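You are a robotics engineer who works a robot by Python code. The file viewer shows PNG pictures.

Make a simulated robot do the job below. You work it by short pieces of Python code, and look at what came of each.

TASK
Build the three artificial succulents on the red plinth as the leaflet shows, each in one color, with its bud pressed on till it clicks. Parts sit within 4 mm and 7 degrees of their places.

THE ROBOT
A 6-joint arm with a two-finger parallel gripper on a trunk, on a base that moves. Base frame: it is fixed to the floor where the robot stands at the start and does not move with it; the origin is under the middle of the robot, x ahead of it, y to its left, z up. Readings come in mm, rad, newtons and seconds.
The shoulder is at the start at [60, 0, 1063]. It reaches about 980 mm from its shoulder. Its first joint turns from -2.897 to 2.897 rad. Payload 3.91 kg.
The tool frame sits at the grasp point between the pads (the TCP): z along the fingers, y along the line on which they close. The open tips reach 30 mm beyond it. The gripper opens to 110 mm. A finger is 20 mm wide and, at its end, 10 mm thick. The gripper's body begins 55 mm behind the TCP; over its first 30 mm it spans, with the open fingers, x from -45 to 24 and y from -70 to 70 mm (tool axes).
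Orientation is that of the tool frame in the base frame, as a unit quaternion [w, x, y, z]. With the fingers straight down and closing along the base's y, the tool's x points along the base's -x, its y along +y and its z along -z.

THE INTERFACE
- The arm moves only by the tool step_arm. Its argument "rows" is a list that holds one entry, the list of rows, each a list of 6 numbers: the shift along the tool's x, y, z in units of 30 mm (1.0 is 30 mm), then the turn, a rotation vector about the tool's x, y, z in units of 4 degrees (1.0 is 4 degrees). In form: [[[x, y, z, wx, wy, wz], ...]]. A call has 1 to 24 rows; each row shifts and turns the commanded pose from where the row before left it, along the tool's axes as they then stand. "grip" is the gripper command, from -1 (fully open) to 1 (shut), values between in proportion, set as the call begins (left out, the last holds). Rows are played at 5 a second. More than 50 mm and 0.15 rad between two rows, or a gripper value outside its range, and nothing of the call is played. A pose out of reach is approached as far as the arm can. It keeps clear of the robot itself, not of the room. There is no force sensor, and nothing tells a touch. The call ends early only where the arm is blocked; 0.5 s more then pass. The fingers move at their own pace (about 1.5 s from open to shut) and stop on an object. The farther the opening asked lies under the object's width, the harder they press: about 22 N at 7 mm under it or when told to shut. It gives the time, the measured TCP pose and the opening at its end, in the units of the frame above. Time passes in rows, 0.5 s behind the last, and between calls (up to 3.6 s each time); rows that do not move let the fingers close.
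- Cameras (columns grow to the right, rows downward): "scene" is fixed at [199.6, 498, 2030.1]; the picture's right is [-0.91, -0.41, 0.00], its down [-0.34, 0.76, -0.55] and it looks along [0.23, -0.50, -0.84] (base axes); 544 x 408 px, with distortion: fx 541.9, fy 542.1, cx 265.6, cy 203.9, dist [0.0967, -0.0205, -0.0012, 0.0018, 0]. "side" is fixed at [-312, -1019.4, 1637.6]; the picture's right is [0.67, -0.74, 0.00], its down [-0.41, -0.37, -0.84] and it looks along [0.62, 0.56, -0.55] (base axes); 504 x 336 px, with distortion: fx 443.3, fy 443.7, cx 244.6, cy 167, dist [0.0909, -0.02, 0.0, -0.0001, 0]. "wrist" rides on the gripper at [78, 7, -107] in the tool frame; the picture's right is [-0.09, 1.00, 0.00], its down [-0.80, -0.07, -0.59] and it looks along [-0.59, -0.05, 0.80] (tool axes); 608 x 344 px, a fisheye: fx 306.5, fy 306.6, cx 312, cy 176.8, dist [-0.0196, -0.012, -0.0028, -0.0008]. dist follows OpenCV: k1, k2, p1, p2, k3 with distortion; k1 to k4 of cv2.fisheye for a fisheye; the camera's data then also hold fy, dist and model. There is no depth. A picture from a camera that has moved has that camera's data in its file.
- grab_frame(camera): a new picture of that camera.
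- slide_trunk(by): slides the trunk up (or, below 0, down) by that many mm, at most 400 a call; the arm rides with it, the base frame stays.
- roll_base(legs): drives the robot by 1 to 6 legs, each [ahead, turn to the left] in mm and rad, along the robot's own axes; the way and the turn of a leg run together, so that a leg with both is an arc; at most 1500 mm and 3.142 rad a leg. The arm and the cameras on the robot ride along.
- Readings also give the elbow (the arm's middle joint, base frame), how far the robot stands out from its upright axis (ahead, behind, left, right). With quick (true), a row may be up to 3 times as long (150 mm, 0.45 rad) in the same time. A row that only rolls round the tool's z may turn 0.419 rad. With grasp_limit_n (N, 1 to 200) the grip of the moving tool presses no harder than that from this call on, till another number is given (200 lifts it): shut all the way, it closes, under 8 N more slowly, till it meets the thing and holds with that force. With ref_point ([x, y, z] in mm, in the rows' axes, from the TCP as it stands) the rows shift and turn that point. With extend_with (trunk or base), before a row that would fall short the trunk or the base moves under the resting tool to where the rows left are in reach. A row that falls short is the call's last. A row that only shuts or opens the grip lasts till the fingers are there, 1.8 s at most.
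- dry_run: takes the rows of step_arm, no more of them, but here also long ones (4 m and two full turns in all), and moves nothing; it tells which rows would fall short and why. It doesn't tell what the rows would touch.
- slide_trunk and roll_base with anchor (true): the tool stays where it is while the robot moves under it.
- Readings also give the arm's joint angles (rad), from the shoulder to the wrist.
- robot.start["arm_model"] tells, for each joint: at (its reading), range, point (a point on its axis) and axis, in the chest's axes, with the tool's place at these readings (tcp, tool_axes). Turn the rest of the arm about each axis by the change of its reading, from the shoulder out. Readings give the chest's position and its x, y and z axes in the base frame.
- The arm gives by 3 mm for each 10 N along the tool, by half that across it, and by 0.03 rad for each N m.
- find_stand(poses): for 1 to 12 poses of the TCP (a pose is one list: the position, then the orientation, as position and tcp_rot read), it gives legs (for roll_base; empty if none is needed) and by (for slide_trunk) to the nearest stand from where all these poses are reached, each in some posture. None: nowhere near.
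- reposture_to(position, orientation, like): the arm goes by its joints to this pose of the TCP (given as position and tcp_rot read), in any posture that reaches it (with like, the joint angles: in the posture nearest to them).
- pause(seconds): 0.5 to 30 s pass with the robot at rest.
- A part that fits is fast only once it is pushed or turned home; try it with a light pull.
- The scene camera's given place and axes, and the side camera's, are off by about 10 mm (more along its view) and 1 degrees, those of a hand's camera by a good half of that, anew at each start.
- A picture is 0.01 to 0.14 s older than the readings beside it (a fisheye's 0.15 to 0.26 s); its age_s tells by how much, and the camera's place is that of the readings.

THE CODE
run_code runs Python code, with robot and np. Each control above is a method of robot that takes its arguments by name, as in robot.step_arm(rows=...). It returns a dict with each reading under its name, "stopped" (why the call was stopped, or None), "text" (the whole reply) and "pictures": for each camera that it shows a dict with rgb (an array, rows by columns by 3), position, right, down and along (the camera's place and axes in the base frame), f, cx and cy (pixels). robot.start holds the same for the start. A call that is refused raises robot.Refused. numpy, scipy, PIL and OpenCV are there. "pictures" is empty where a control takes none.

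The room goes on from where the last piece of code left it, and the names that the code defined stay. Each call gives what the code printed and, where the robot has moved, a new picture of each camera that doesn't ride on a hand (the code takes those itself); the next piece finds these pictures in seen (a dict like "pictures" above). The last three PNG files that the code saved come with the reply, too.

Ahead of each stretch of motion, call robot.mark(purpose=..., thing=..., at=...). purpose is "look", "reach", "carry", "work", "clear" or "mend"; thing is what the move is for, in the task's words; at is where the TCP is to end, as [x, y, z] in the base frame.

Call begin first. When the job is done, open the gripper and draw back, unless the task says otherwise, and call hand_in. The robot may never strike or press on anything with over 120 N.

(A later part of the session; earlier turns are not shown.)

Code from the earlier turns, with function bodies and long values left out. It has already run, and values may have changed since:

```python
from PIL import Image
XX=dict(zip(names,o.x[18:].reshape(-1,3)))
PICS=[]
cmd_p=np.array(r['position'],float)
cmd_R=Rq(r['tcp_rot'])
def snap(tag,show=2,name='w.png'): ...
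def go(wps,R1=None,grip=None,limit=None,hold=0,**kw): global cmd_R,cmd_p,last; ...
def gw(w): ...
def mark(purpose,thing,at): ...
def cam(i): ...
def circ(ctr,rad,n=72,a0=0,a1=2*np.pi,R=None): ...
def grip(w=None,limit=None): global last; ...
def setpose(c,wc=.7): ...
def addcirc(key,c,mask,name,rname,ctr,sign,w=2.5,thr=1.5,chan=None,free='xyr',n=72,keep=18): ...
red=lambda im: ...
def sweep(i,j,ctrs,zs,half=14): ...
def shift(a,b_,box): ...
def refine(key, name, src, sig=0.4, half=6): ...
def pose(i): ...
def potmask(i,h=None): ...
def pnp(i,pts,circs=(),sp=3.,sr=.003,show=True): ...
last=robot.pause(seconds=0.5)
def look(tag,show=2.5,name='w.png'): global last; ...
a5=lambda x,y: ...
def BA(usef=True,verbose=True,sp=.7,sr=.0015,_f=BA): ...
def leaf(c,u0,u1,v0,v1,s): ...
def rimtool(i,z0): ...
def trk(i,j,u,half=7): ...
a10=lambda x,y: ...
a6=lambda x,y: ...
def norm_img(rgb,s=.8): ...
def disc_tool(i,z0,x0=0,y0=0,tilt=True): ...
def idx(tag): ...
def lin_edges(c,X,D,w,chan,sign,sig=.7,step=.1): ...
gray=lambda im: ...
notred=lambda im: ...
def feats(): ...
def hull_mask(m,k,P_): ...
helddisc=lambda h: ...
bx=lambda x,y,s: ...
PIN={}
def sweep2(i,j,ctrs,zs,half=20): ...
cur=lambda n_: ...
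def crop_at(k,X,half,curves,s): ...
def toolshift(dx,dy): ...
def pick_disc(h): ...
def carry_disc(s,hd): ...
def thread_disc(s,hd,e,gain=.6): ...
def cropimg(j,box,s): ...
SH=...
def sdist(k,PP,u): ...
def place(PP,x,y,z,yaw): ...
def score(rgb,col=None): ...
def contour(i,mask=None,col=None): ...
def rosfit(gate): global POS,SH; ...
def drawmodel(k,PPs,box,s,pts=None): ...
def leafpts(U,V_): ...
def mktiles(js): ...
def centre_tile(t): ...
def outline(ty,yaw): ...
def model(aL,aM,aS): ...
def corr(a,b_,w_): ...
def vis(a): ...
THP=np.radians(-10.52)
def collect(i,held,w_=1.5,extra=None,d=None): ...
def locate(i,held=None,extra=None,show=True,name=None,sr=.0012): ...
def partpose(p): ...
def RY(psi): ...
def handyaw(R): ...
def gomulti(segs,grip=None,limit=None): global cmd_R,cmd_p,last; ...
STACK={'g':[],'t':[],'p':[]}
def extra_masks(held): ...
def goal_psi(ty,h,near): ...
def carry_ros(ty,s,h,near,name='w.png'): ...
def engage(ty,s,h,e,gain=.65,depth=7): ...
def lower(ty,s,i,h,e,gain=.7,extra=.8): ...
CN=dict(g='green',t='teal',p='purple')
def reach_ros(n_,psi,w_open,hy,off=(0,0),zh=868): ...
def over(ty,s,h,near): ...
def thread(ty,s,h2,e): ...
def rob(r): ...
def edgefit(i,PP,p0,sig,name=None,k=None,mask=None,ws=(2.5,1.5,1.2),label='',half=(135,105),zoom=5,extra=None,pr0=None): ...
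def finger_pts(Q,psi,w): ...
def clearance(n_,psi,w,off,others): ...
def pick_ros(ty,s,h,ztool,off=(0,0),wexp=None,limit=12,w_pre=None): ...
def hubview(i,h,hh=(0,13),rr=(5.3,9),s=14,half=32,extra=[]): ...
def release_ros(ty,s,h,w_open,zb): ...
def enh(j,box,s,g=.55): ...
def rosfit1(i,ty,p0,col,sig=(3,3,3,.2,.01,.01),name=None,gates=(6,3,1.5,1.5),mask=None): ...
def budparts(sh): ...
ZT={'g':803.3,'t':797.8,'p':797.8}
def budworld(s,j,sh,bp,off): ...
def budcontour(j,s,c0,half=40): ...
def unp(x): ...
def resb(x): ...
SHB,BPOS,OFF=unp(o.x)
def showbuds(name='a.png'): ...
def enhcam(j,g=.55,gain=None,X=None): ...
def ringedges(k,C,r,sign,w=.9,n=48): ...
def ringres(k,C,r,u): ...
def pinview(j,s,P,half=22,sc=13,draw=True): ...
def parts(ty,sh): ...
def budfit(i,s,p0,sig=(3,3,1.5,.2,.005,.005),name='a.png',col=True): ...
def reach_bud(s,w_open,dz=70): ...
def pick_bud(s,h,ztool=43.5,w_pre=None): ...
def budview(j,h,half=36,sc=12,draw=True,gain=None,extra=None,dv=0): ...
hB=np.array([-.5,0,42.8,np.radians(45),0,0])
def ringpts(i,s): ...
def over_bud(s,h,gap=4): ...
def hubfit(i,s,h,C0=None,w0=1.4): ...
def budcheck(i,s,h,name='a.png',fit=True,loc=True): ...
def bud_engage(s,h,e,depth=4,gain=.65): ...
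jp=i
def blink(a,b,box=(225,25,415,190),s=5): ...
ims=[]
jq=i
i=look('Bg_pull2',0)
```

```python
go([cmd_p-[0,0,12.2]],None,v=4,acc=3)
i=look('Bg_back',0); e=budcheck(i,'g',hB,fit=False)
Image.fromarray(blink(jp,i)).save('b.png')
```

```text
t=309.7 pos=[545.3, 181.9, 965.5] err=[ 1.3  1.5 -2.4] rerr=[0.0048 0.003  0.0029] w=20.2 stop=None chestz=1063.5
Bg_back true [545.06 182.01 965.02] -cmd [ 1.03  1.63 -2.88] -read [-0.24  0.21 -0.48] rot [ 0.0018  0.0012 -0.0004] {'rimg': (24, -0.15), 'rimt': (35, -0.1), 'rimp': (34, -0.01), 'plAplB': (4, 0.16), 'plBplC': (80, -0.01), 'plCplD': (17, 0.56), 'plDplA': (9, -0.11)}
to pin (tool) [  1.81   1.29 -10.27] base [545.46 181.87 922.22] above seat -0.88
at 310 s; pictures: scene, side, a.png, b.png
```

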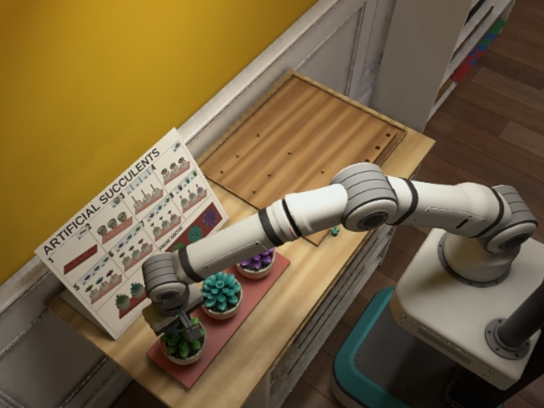

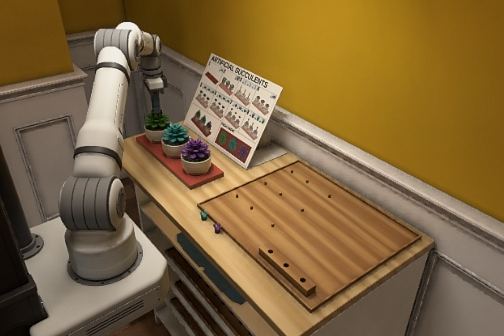

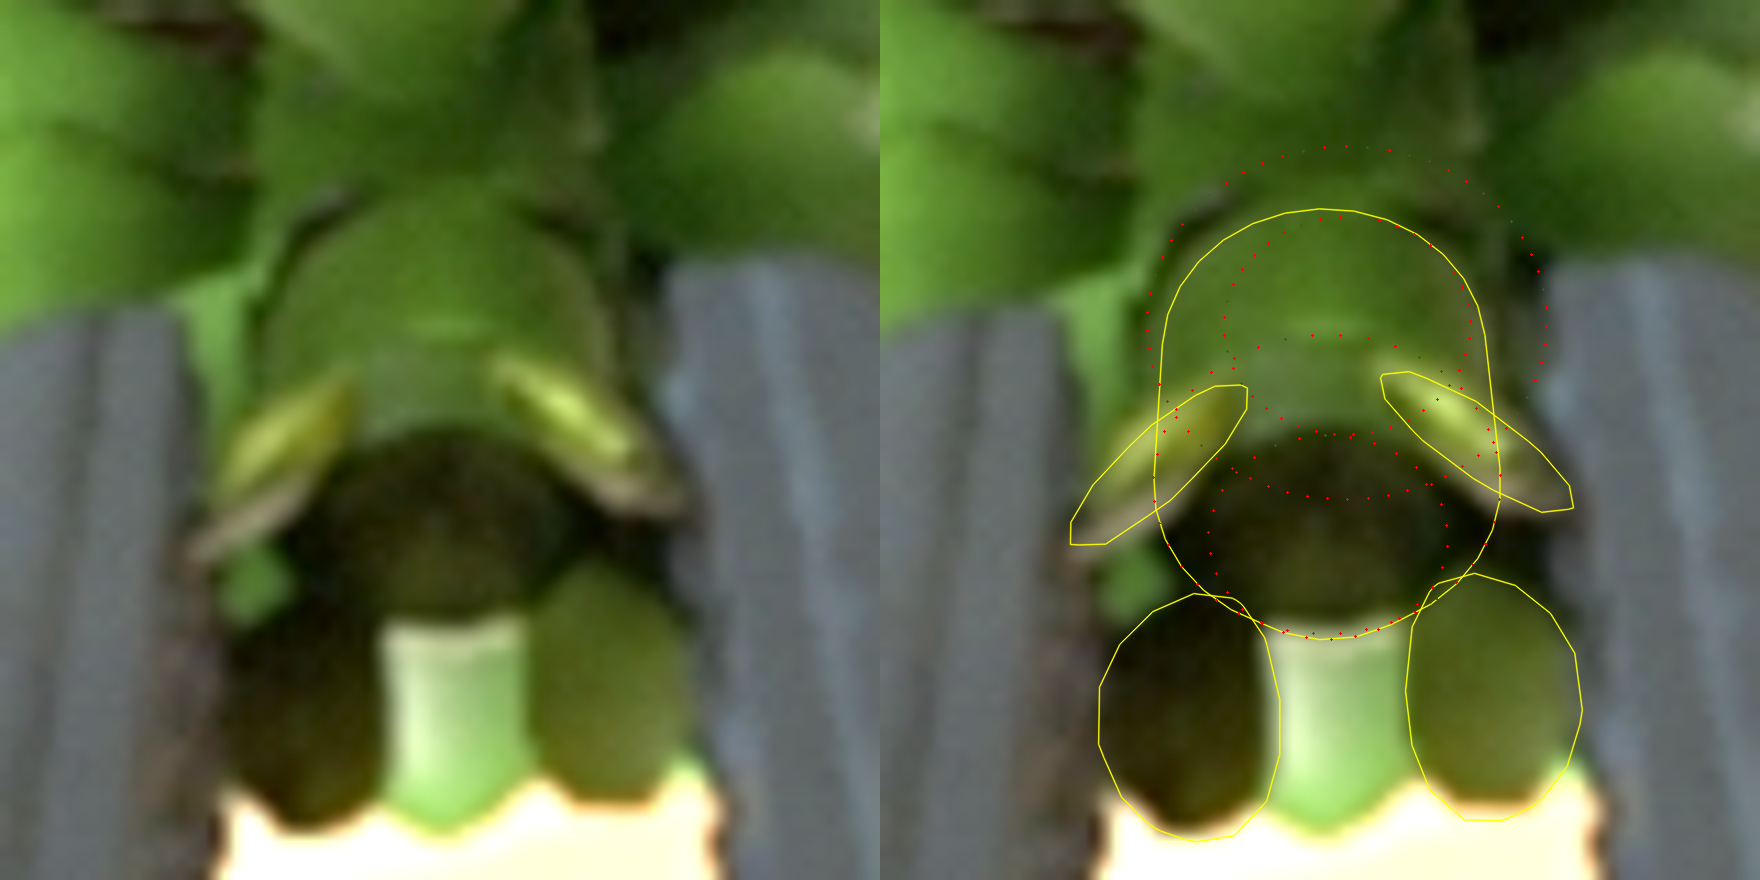

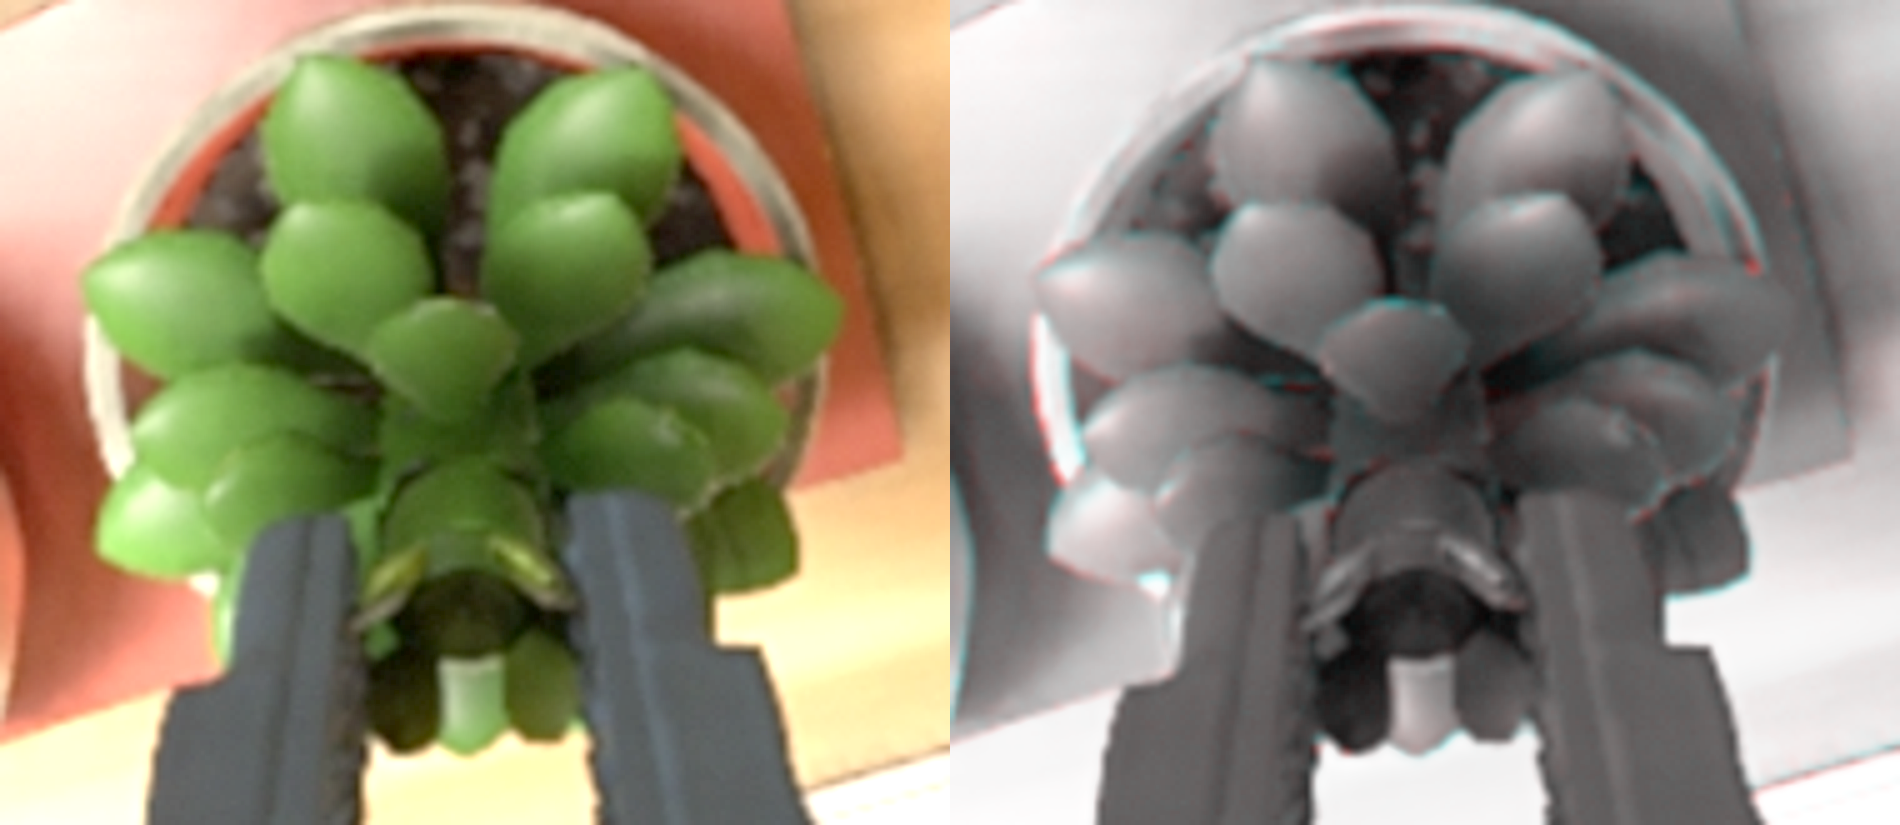

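```python
def release_bud(s,h):
    p=cmd_p.copy(); mark('clear',f'{CN[s]} bud',[p[0],p[1],1010])
    grip(34)
    c=snap(f'B{s}_rel',0); setpose(c,.5); i=len(PICS)-1
    t_,R_=locate(i,None,extra_masks(('B',h))); g=h.copy(); g[2]=t_[2]-922.2
    Image.fromarray(np.hstack([budview(i,g,draw=0,half=40,sc=11),budview(i,g,half=40,sc=11)])).save('b.png')
    b=t_+R_@g[:3]; print('base',b.round(2),'off',(b-XX['rim'+s])[:2].round(2),'yaw',np.degrees(handyaw(R_)+h[3]).round(1))
    STACK[s].append(('B',922.2,handyaw(R_)+h[3]+THP))
release_bud('g',hB)
def reach_bud(s,w_open,dz=70):
    p=cmd_p.copy(); R1=RY(np.radians(-15)); Q=np.r_[BPOS[s][:2],0]-np.array([0,1.0,0]); zh=ZT[s]+dz+3.5
    mark('reach',f'{CN[s]} bud',[BPOS[s][0],BPOS[s][1],ZT[s]+43])
    go([[p[0],p[1],1020],[Q[0],Q[1],1000],[Q[0],Q[1],zh]],R1,v=48,acc=15,blend=[26,90],rot=(.2,.9),grip=gw(w_open))
    i=look('B'+s+'_hover',2.5)
    return i,budfit(i,s,[0,0,last['position'][2]+.5-ZT[s],BPOS[s][2]-THP+np.radians(15),0,0])
i,h=reach_bud('t',34)
```

```text
t=310.9 pos=[544.3, 182.8, 963.9] err=[ 0.3  2.4 -4. ] rerr=[-0.0048 -0.003   0.0009] w=34.2 stop=None chestz=1063.5
Bg_rel true [545.13 182.02 963.59] -cmd [ 1.1   1.64 -4.31] -read [ 0.83 -0.78 -0.31] rot [-0.0036 -0.0014 -0.0002] {'rimg': (24, -0.08), 'rimt': (35, -0.09), 'rimp': (29, -0.01), 'plAplB': (4, 0.02), 'plBplC': (80, 0.04), 'plCplD': (17, 0.82), 'plDplA': (4, 0.27)}
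base [545.64 181.65 922.2 ] off [0.29 0.34] yaw 29.7
t=314.5 pos=[352.2, -262.3, 866.9] err=[-0.8  0.7 -4.4] rerr=[-0.0048 -0.003  -0.0043] w=34.2 stop=None chestz=1063.5
bud colour fit [-0.73  2.06 70.74] yaw 43.9 tilt [-0.  -0.4] n 90 med 0.32
Bt_hover edge fit [-0.65  2.23 70.74] yaw 45.0 tilt [ 0.1 -0.7] infl 0.66 n 106 med 0.2
at 315 s; pictures: scene, side, b.png, w.png, a.png
```

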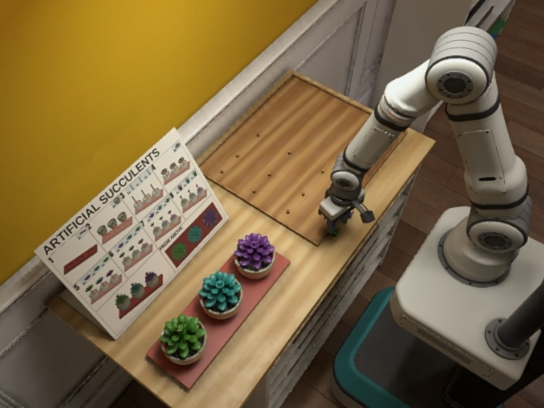

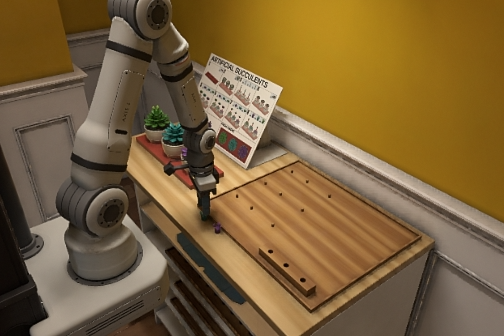

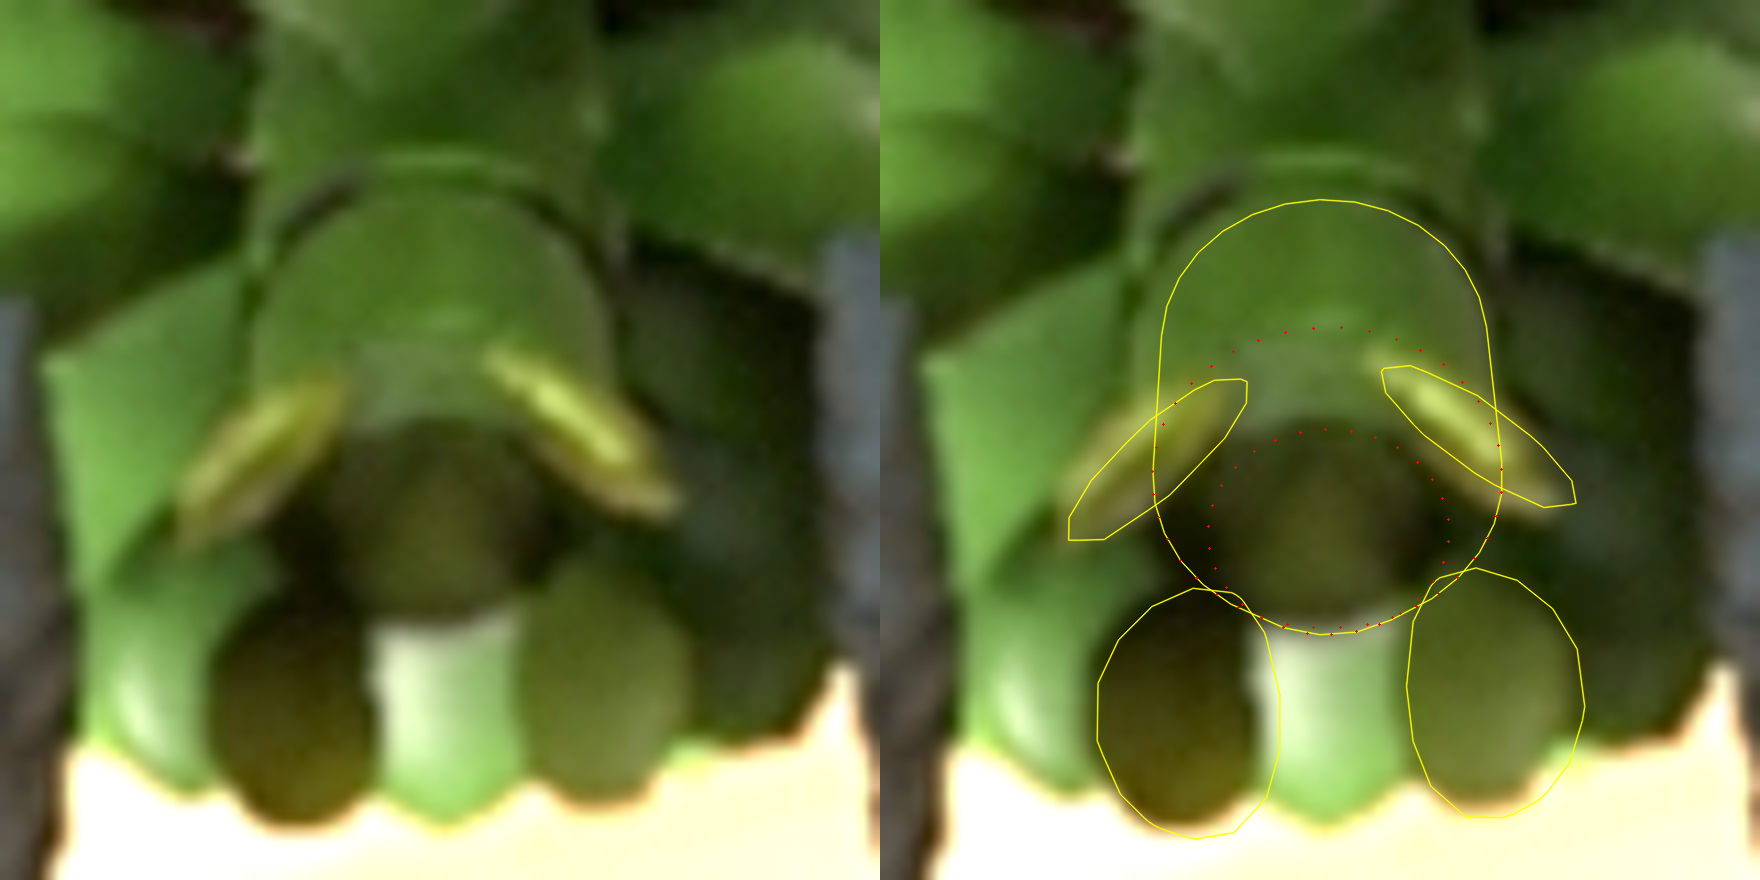

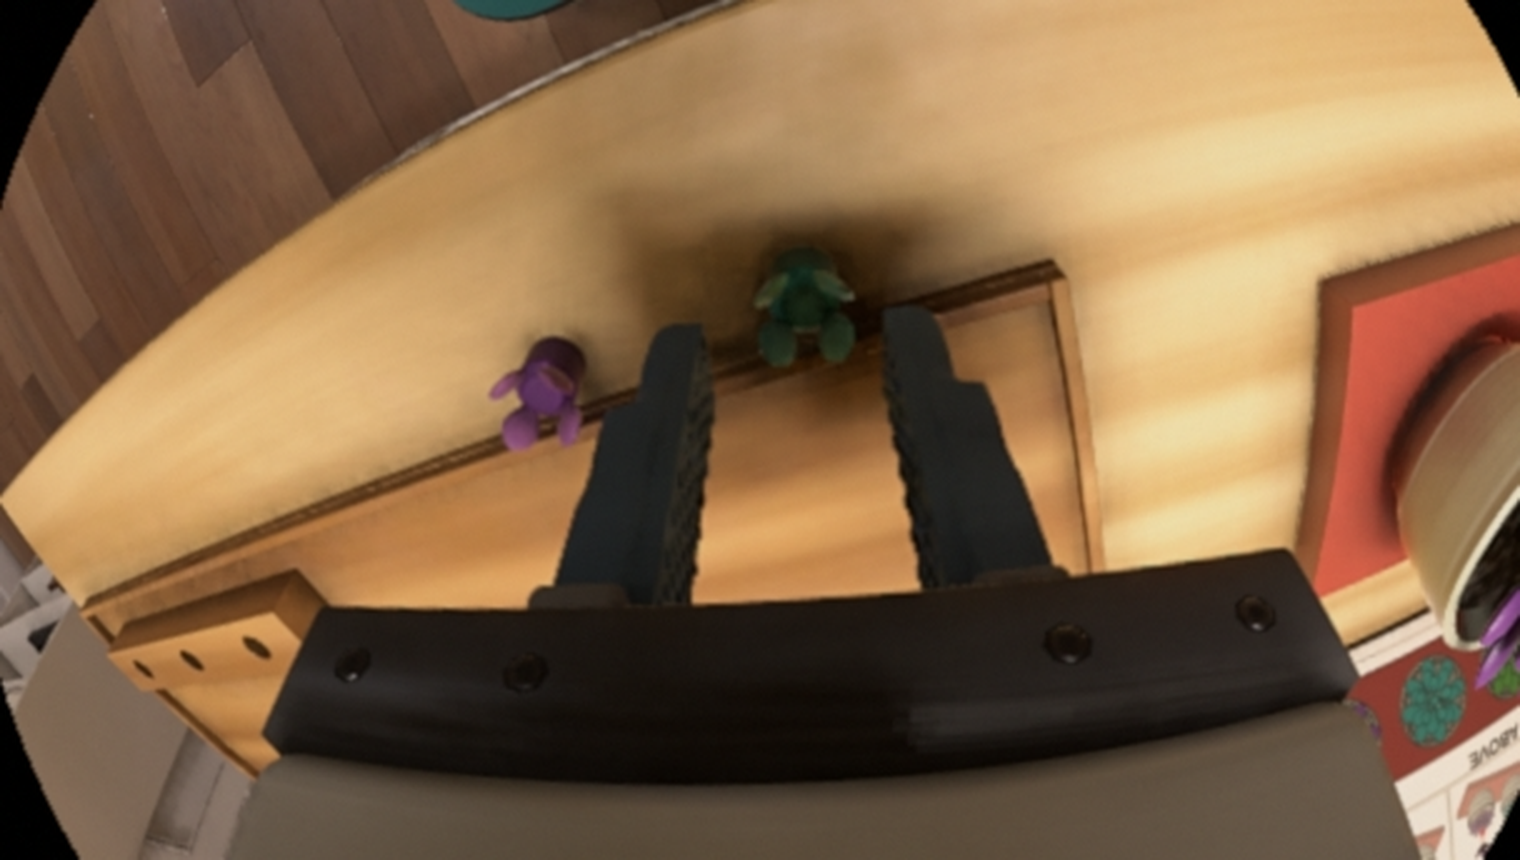

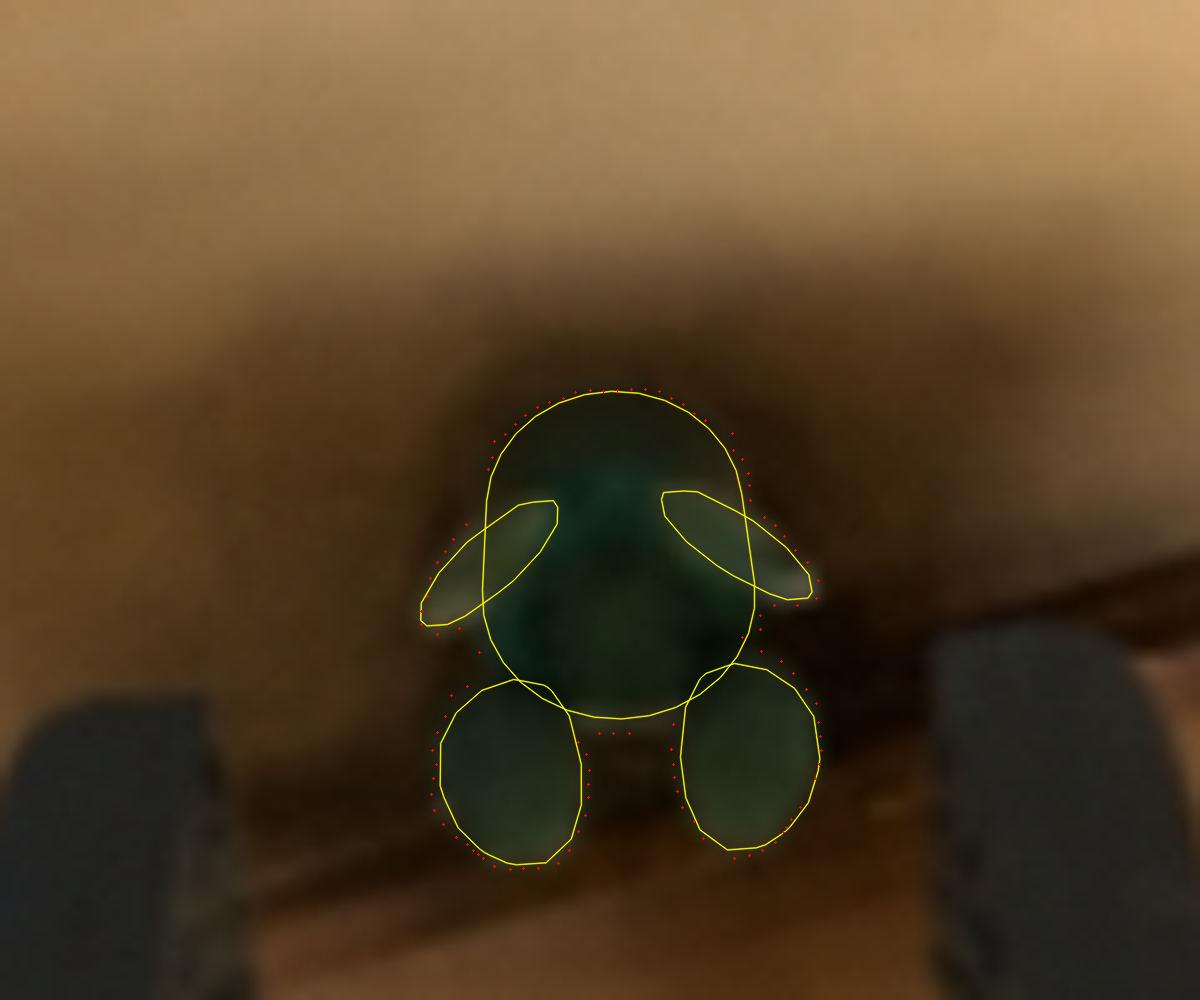

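```python
def pick_bud(s,h,ztool=44.5):
    z0=last['position'][2]; zc0=cmd_p[2]
    T=cmd_p+cmd_R@np.array([h[0]*.8,h[1]*.8,h[2]-ztool])
    go([[T[0],T[1],cmd_p[2]-12],T],None,v=10,acc=5,blend=8)
    z1=last['position'][2]; grip(None,limit=22)
    c=snap(f'B{s}_grip',0); setpose(c,.5); i=len(PICS)-1
    z=h[2]-.6*(z0-(z1+last['position'][2])/2)-.4*(zc0-cmd_p[2]); print('z',round(z,2))
    g=edgefit(i,budparts(SH['B']),[-.3,0,z,np.radians(45),0,0],(2,.25,.03,.01,.003,.003),None,ws=(2.5,1.5,1.1))
    Image.fromarray(np.hstack([budview(i,g,draw=d,half=40,sc=11) for d in(0,1)])).save('b.png')
    assert abs(last['width']-20.3)<1
    return i,g
i,hB=pick_bud('t',h)
print(edgefit(idx('Bg_grip'),budparts(SH['B']),[-.3,0,42.8,np.radians(45),0,0],(2,.25,.03,.01,.003,.003),None,ws=(2.5,1.5,1.1)))
```

```text
t=316.4 pos=[352.4, -259.3, 843.2] err=[-1.8  2.3 -1.9] rerr=[-0.0048 -0.003  -0.0043] w=34.2 stop=None chestz=1063.5
t=317.1 pos=[352.7, -259.6, 843.1] err=[-1.5  2.  -2. ] rerr=[-0.0048 -0.003  -0.0043] w=20.1 stop=None chestz=1063.5
z 45.69
 edge fit [-0.25  0.21 45.69] yaw 44.4 tilt [ 0.1 -0.1] infl 0.68 n 73 med 0.29
 edge fit [-0.5   0.07 42.8 ] yaw 44.7 tilt [ 0.  -0.1] infl 0.48 n 74 med 0.2
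[-0.50406553  0.06518456 42.80112264  0.78047359  0.00062758 -0.00146715]
at 317 s; pictures: scene, side, b.png
```

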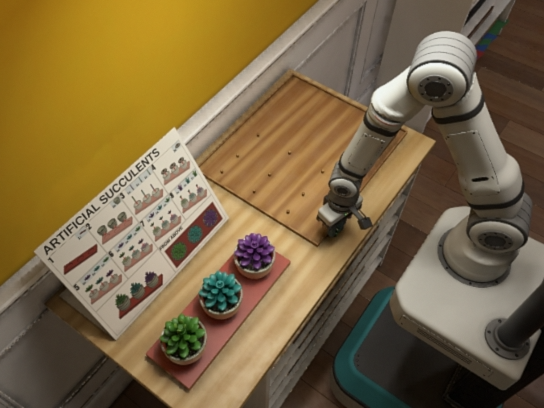

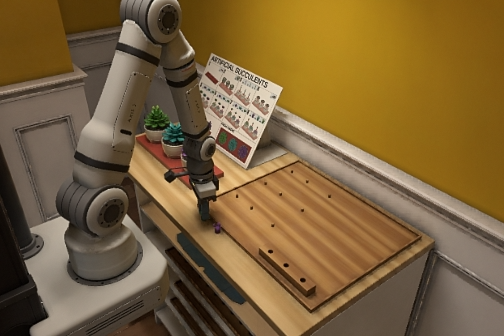

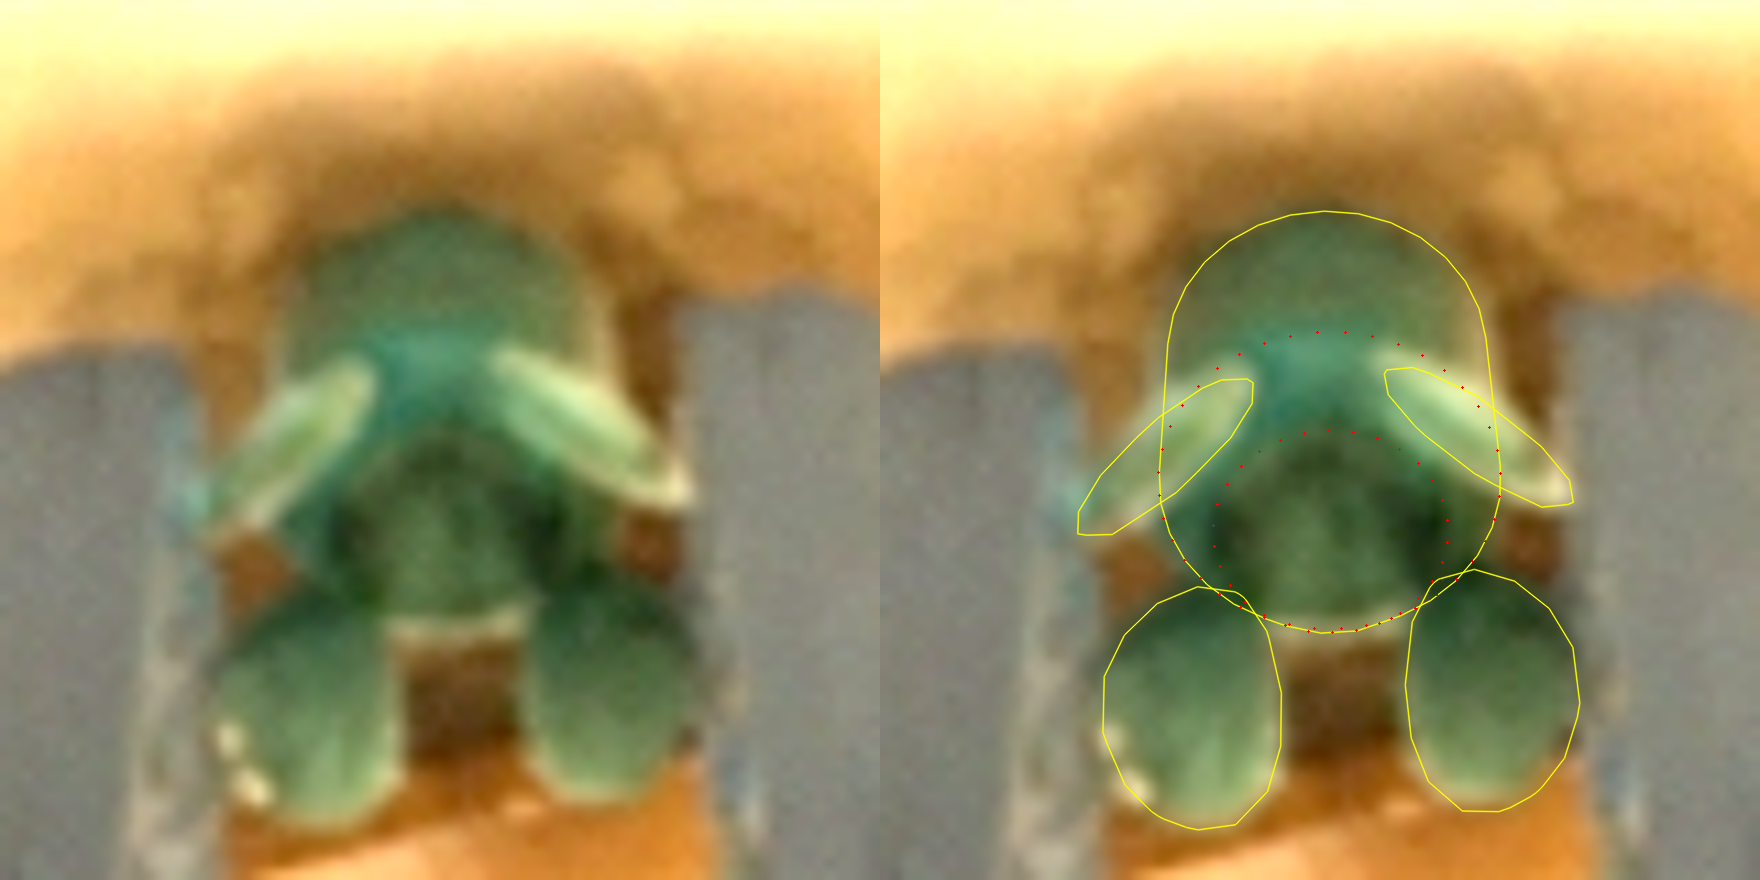

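```python
hB[1]=.1; hB[3]=np.radians(44.9); hB[4:]=0
i,e=over_bud('t',hB)
```

```text
t=320.3 pos=[521.7, 51.1, 982.7] err=[-0.2  1.7 -3. ] rerr=[-0.0048 -0.003  -0.0008] w=20.1 stop=None chestz=1063.5
Bt_over true [521.21  50.59 983.07] -cmd [-0.69  1.19 -2.62] -read [-0.69 -0.51  0.67] rot [-0.0029 -0.0015 -0.0001] {'rimg': (24, 0.02), 'rimt': (31, -0.13), 'rimp': (36, -0.01), 'plAplB': (5, -0.06), 'plBplC': (45, 0.3), 'plDplA': (19, 0.16)}
hub seen at [521.68  51.99] vs stored [0.5  0.42] [38, 20] med 0.15
to pin (tool) [0.57 1.47 4.87] base [521.56  50.43 937.38] above seat 14.28
at 321 s; pictures: scene, side, w.png, a.png
```

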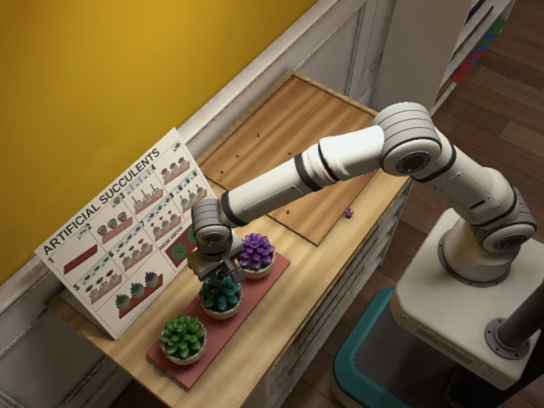

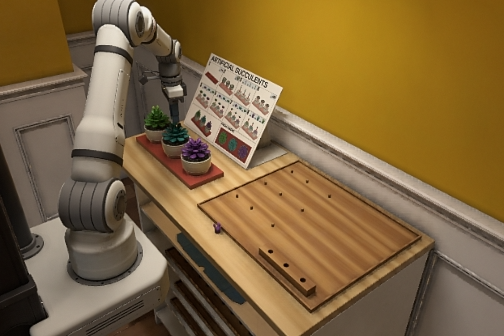

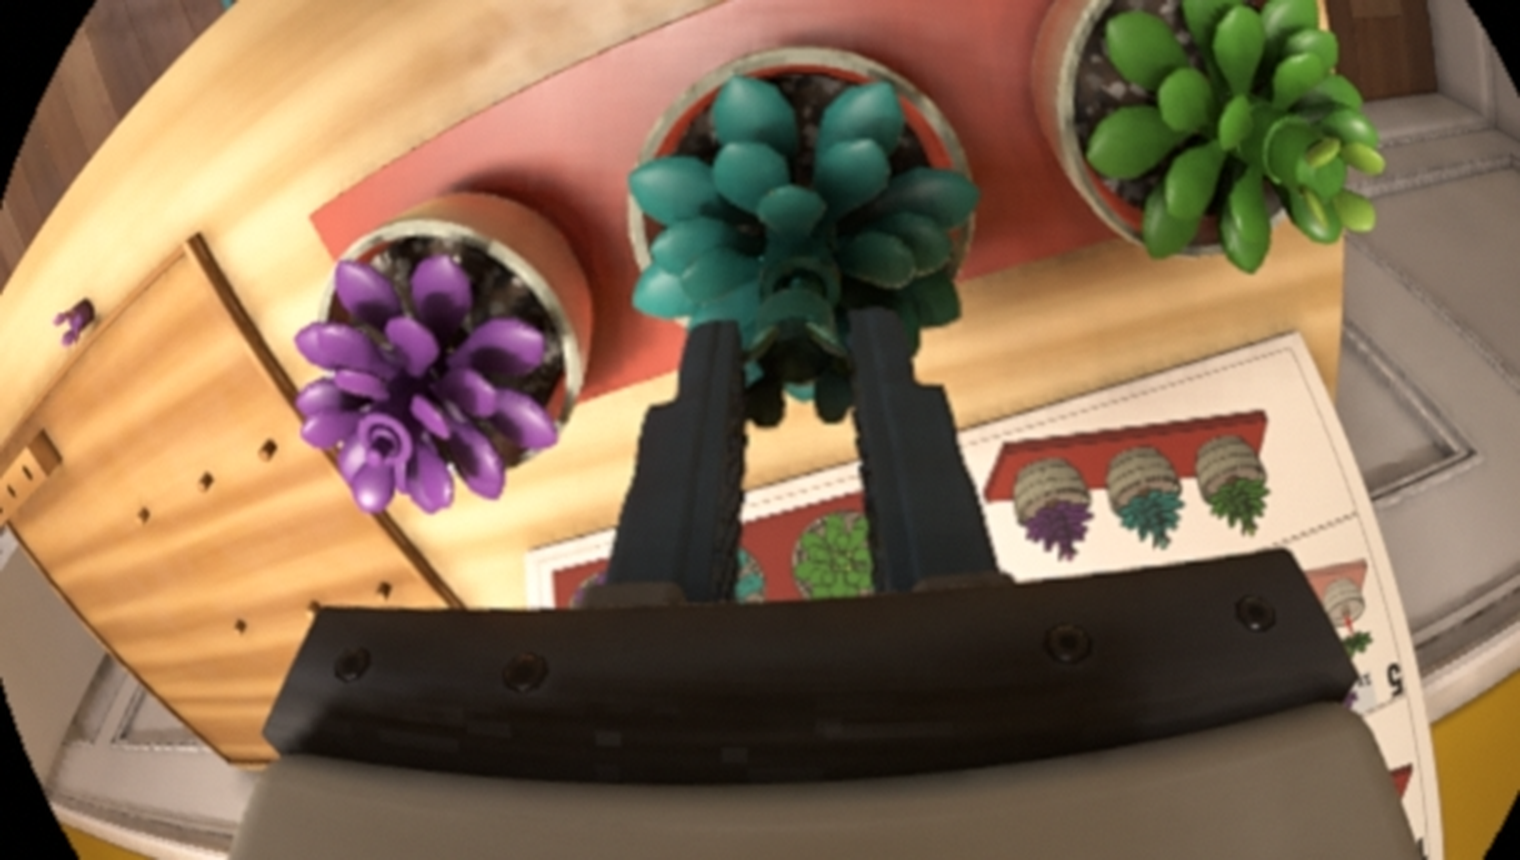

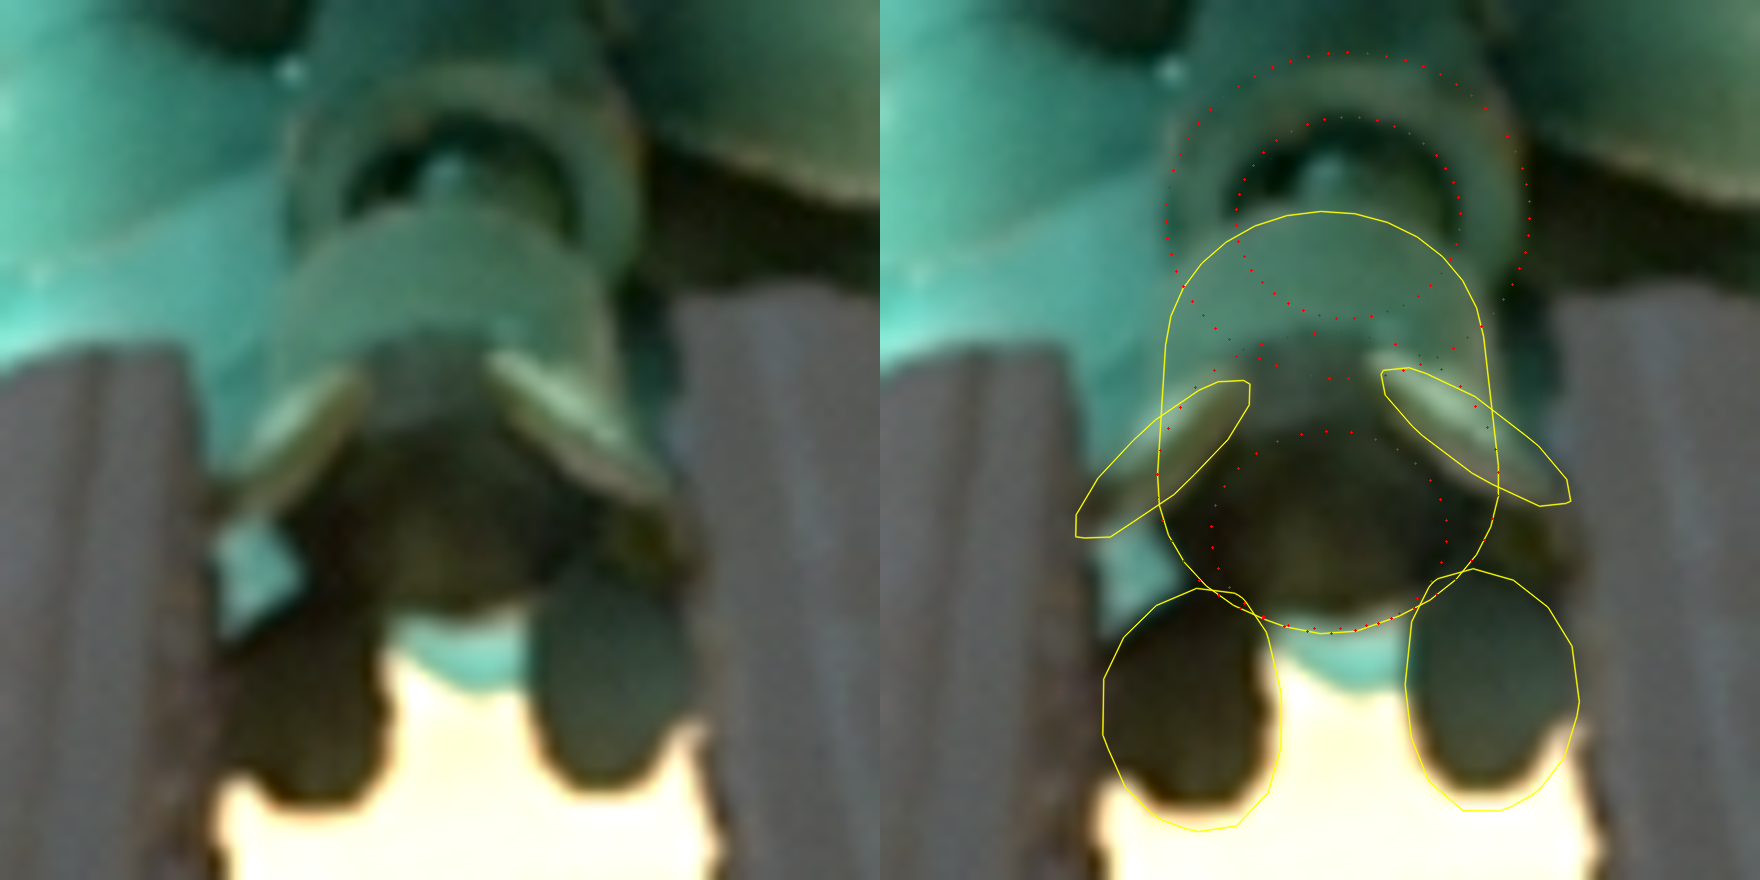

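```python
hB[0]+=.25; e[0]-=.25; PIN['t'][:2]=[521.65,51.95]
def bud_engage(s,h,e,depth=4,gain=.75):
    T=cmd_p+cmd_R@np.r_[e[:2]*gain,0]; z=cmd_p[2]-e[2]-depth
    go([[T[0],T[1],cmd_p[2]-2],[T[0],T[1],z]],None,v=2.5,acc=3,blend=1.5)
    i=look(f'B{s}_on',0); return i,budcheck(i,s,h,fit=False)
i,e=bud_engage('t',hB,e); j_on=i
```

```text
t=322.1 pos=[520.9, 53.0, 971.9] err=[-1.3  2.5 -4.9] rerr=[-0.0048 -0.003  -0.0008] w=20.1 stop=None chestz=1063.5
Bt_on true [521.47  52.31 973.35] -cmd [-0.7   1.82 -3.48] -read [-0.33  0.51 -0.55] rot [-0.0033 -0.0014  0.    ] {'rimg': (25, -0.04), 'rimt': (30, -0.14), 'rimp': (37, -0.03), 'plAplB': (5, -0.12), 'plBplC': (46, 0.32), 'plDplA': (21, 0.21)}
to pin (tool) [-0.21 -0.25 -4.85] base [521.58  52.25 927.65] above seat 4.55
at 323 s; pictures: scene, side, a.png
```

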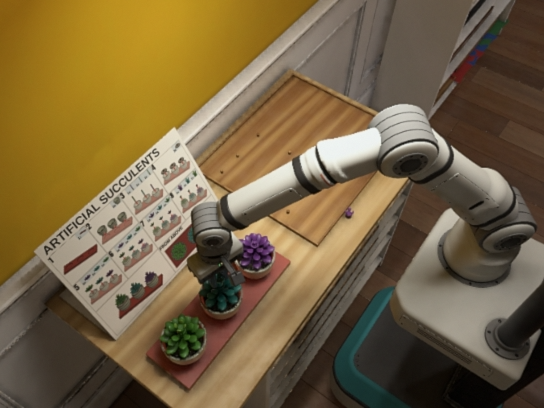

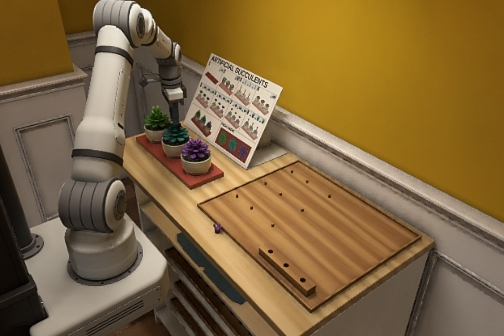

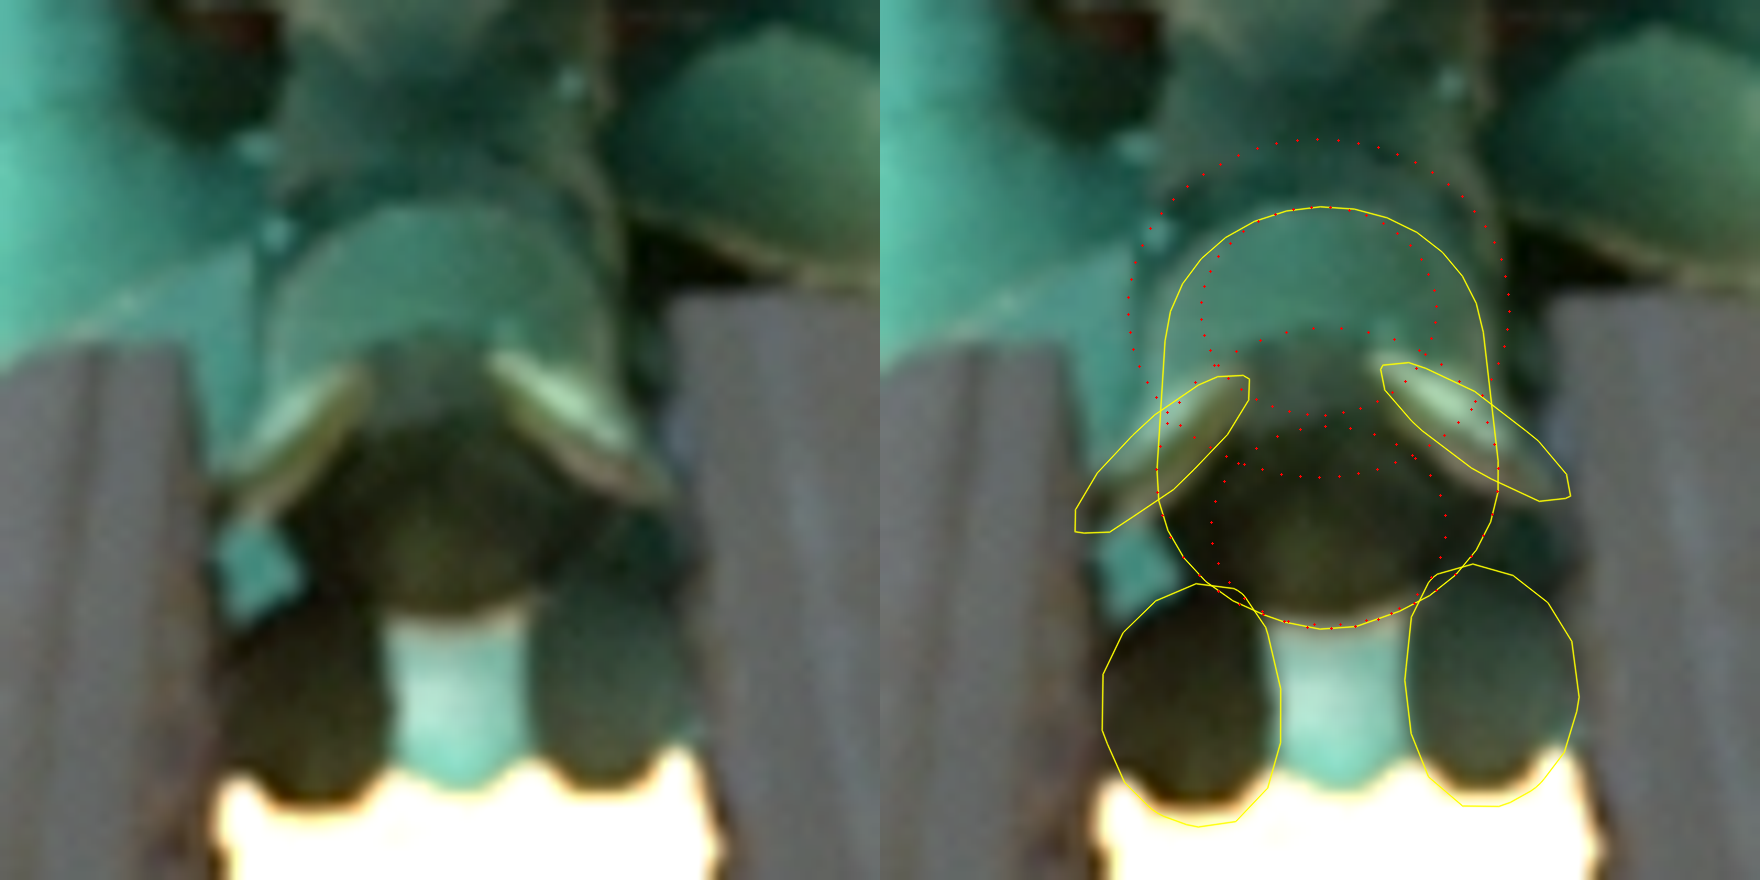

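```python
def bud_press(s,h,i):
    mark('work',f'{CN[s]} bud',[XX['rim'+s][0],XX['rim'+s][1],922+h[2]])
    t_,R_=pose(i); b=t_+R_@h[:3]; d=(XX['rim'+s]-b)[:2]*.6; z=cmd_p[2]-(b[2]-914.9)
    go([[cmd_p[0]+d[0],cmd_p[1]+d[1],cmd_p[2]-2.5],[cmd_p[0]+d[0],cmd_p[1]+d[1],z]],None,v=2.8,acc=3,blend=1.5)
    i=look(f'B{s}_press',0); budcheck(i,s,h,fit=False); return i
jp=bud_press('t',hB,i)
```

```text
t=323.8 pos=[521.5, 53.9, 968.3] err=[-0.6  2.7  4.2] rerr=[-0.0009 -0.0039 -0.0008] w=20.1 stop=None chestz=1063.2
Bt_press true [522.36  53.38 969.17] -cmd [0.28 2.19 5.1 ] -read [ 0.66 -0.52  0.87] rot [-0.0018 -0.0037 -0.0008] {'rimg': (28, -0.02), 'rimt': (25, -0.3), 'rimp': (37, -0.01), 'plAplB': (5, 0.0), 'plBplC': (46, 0.32), 'plDplA': (20, 0.01)}
to pin (tool) [ 0.17 -1.69 -9.03] base [522.57  53.38 923.47] above seat 0.37
at 324 s; pictures: scene, side, a.png
```

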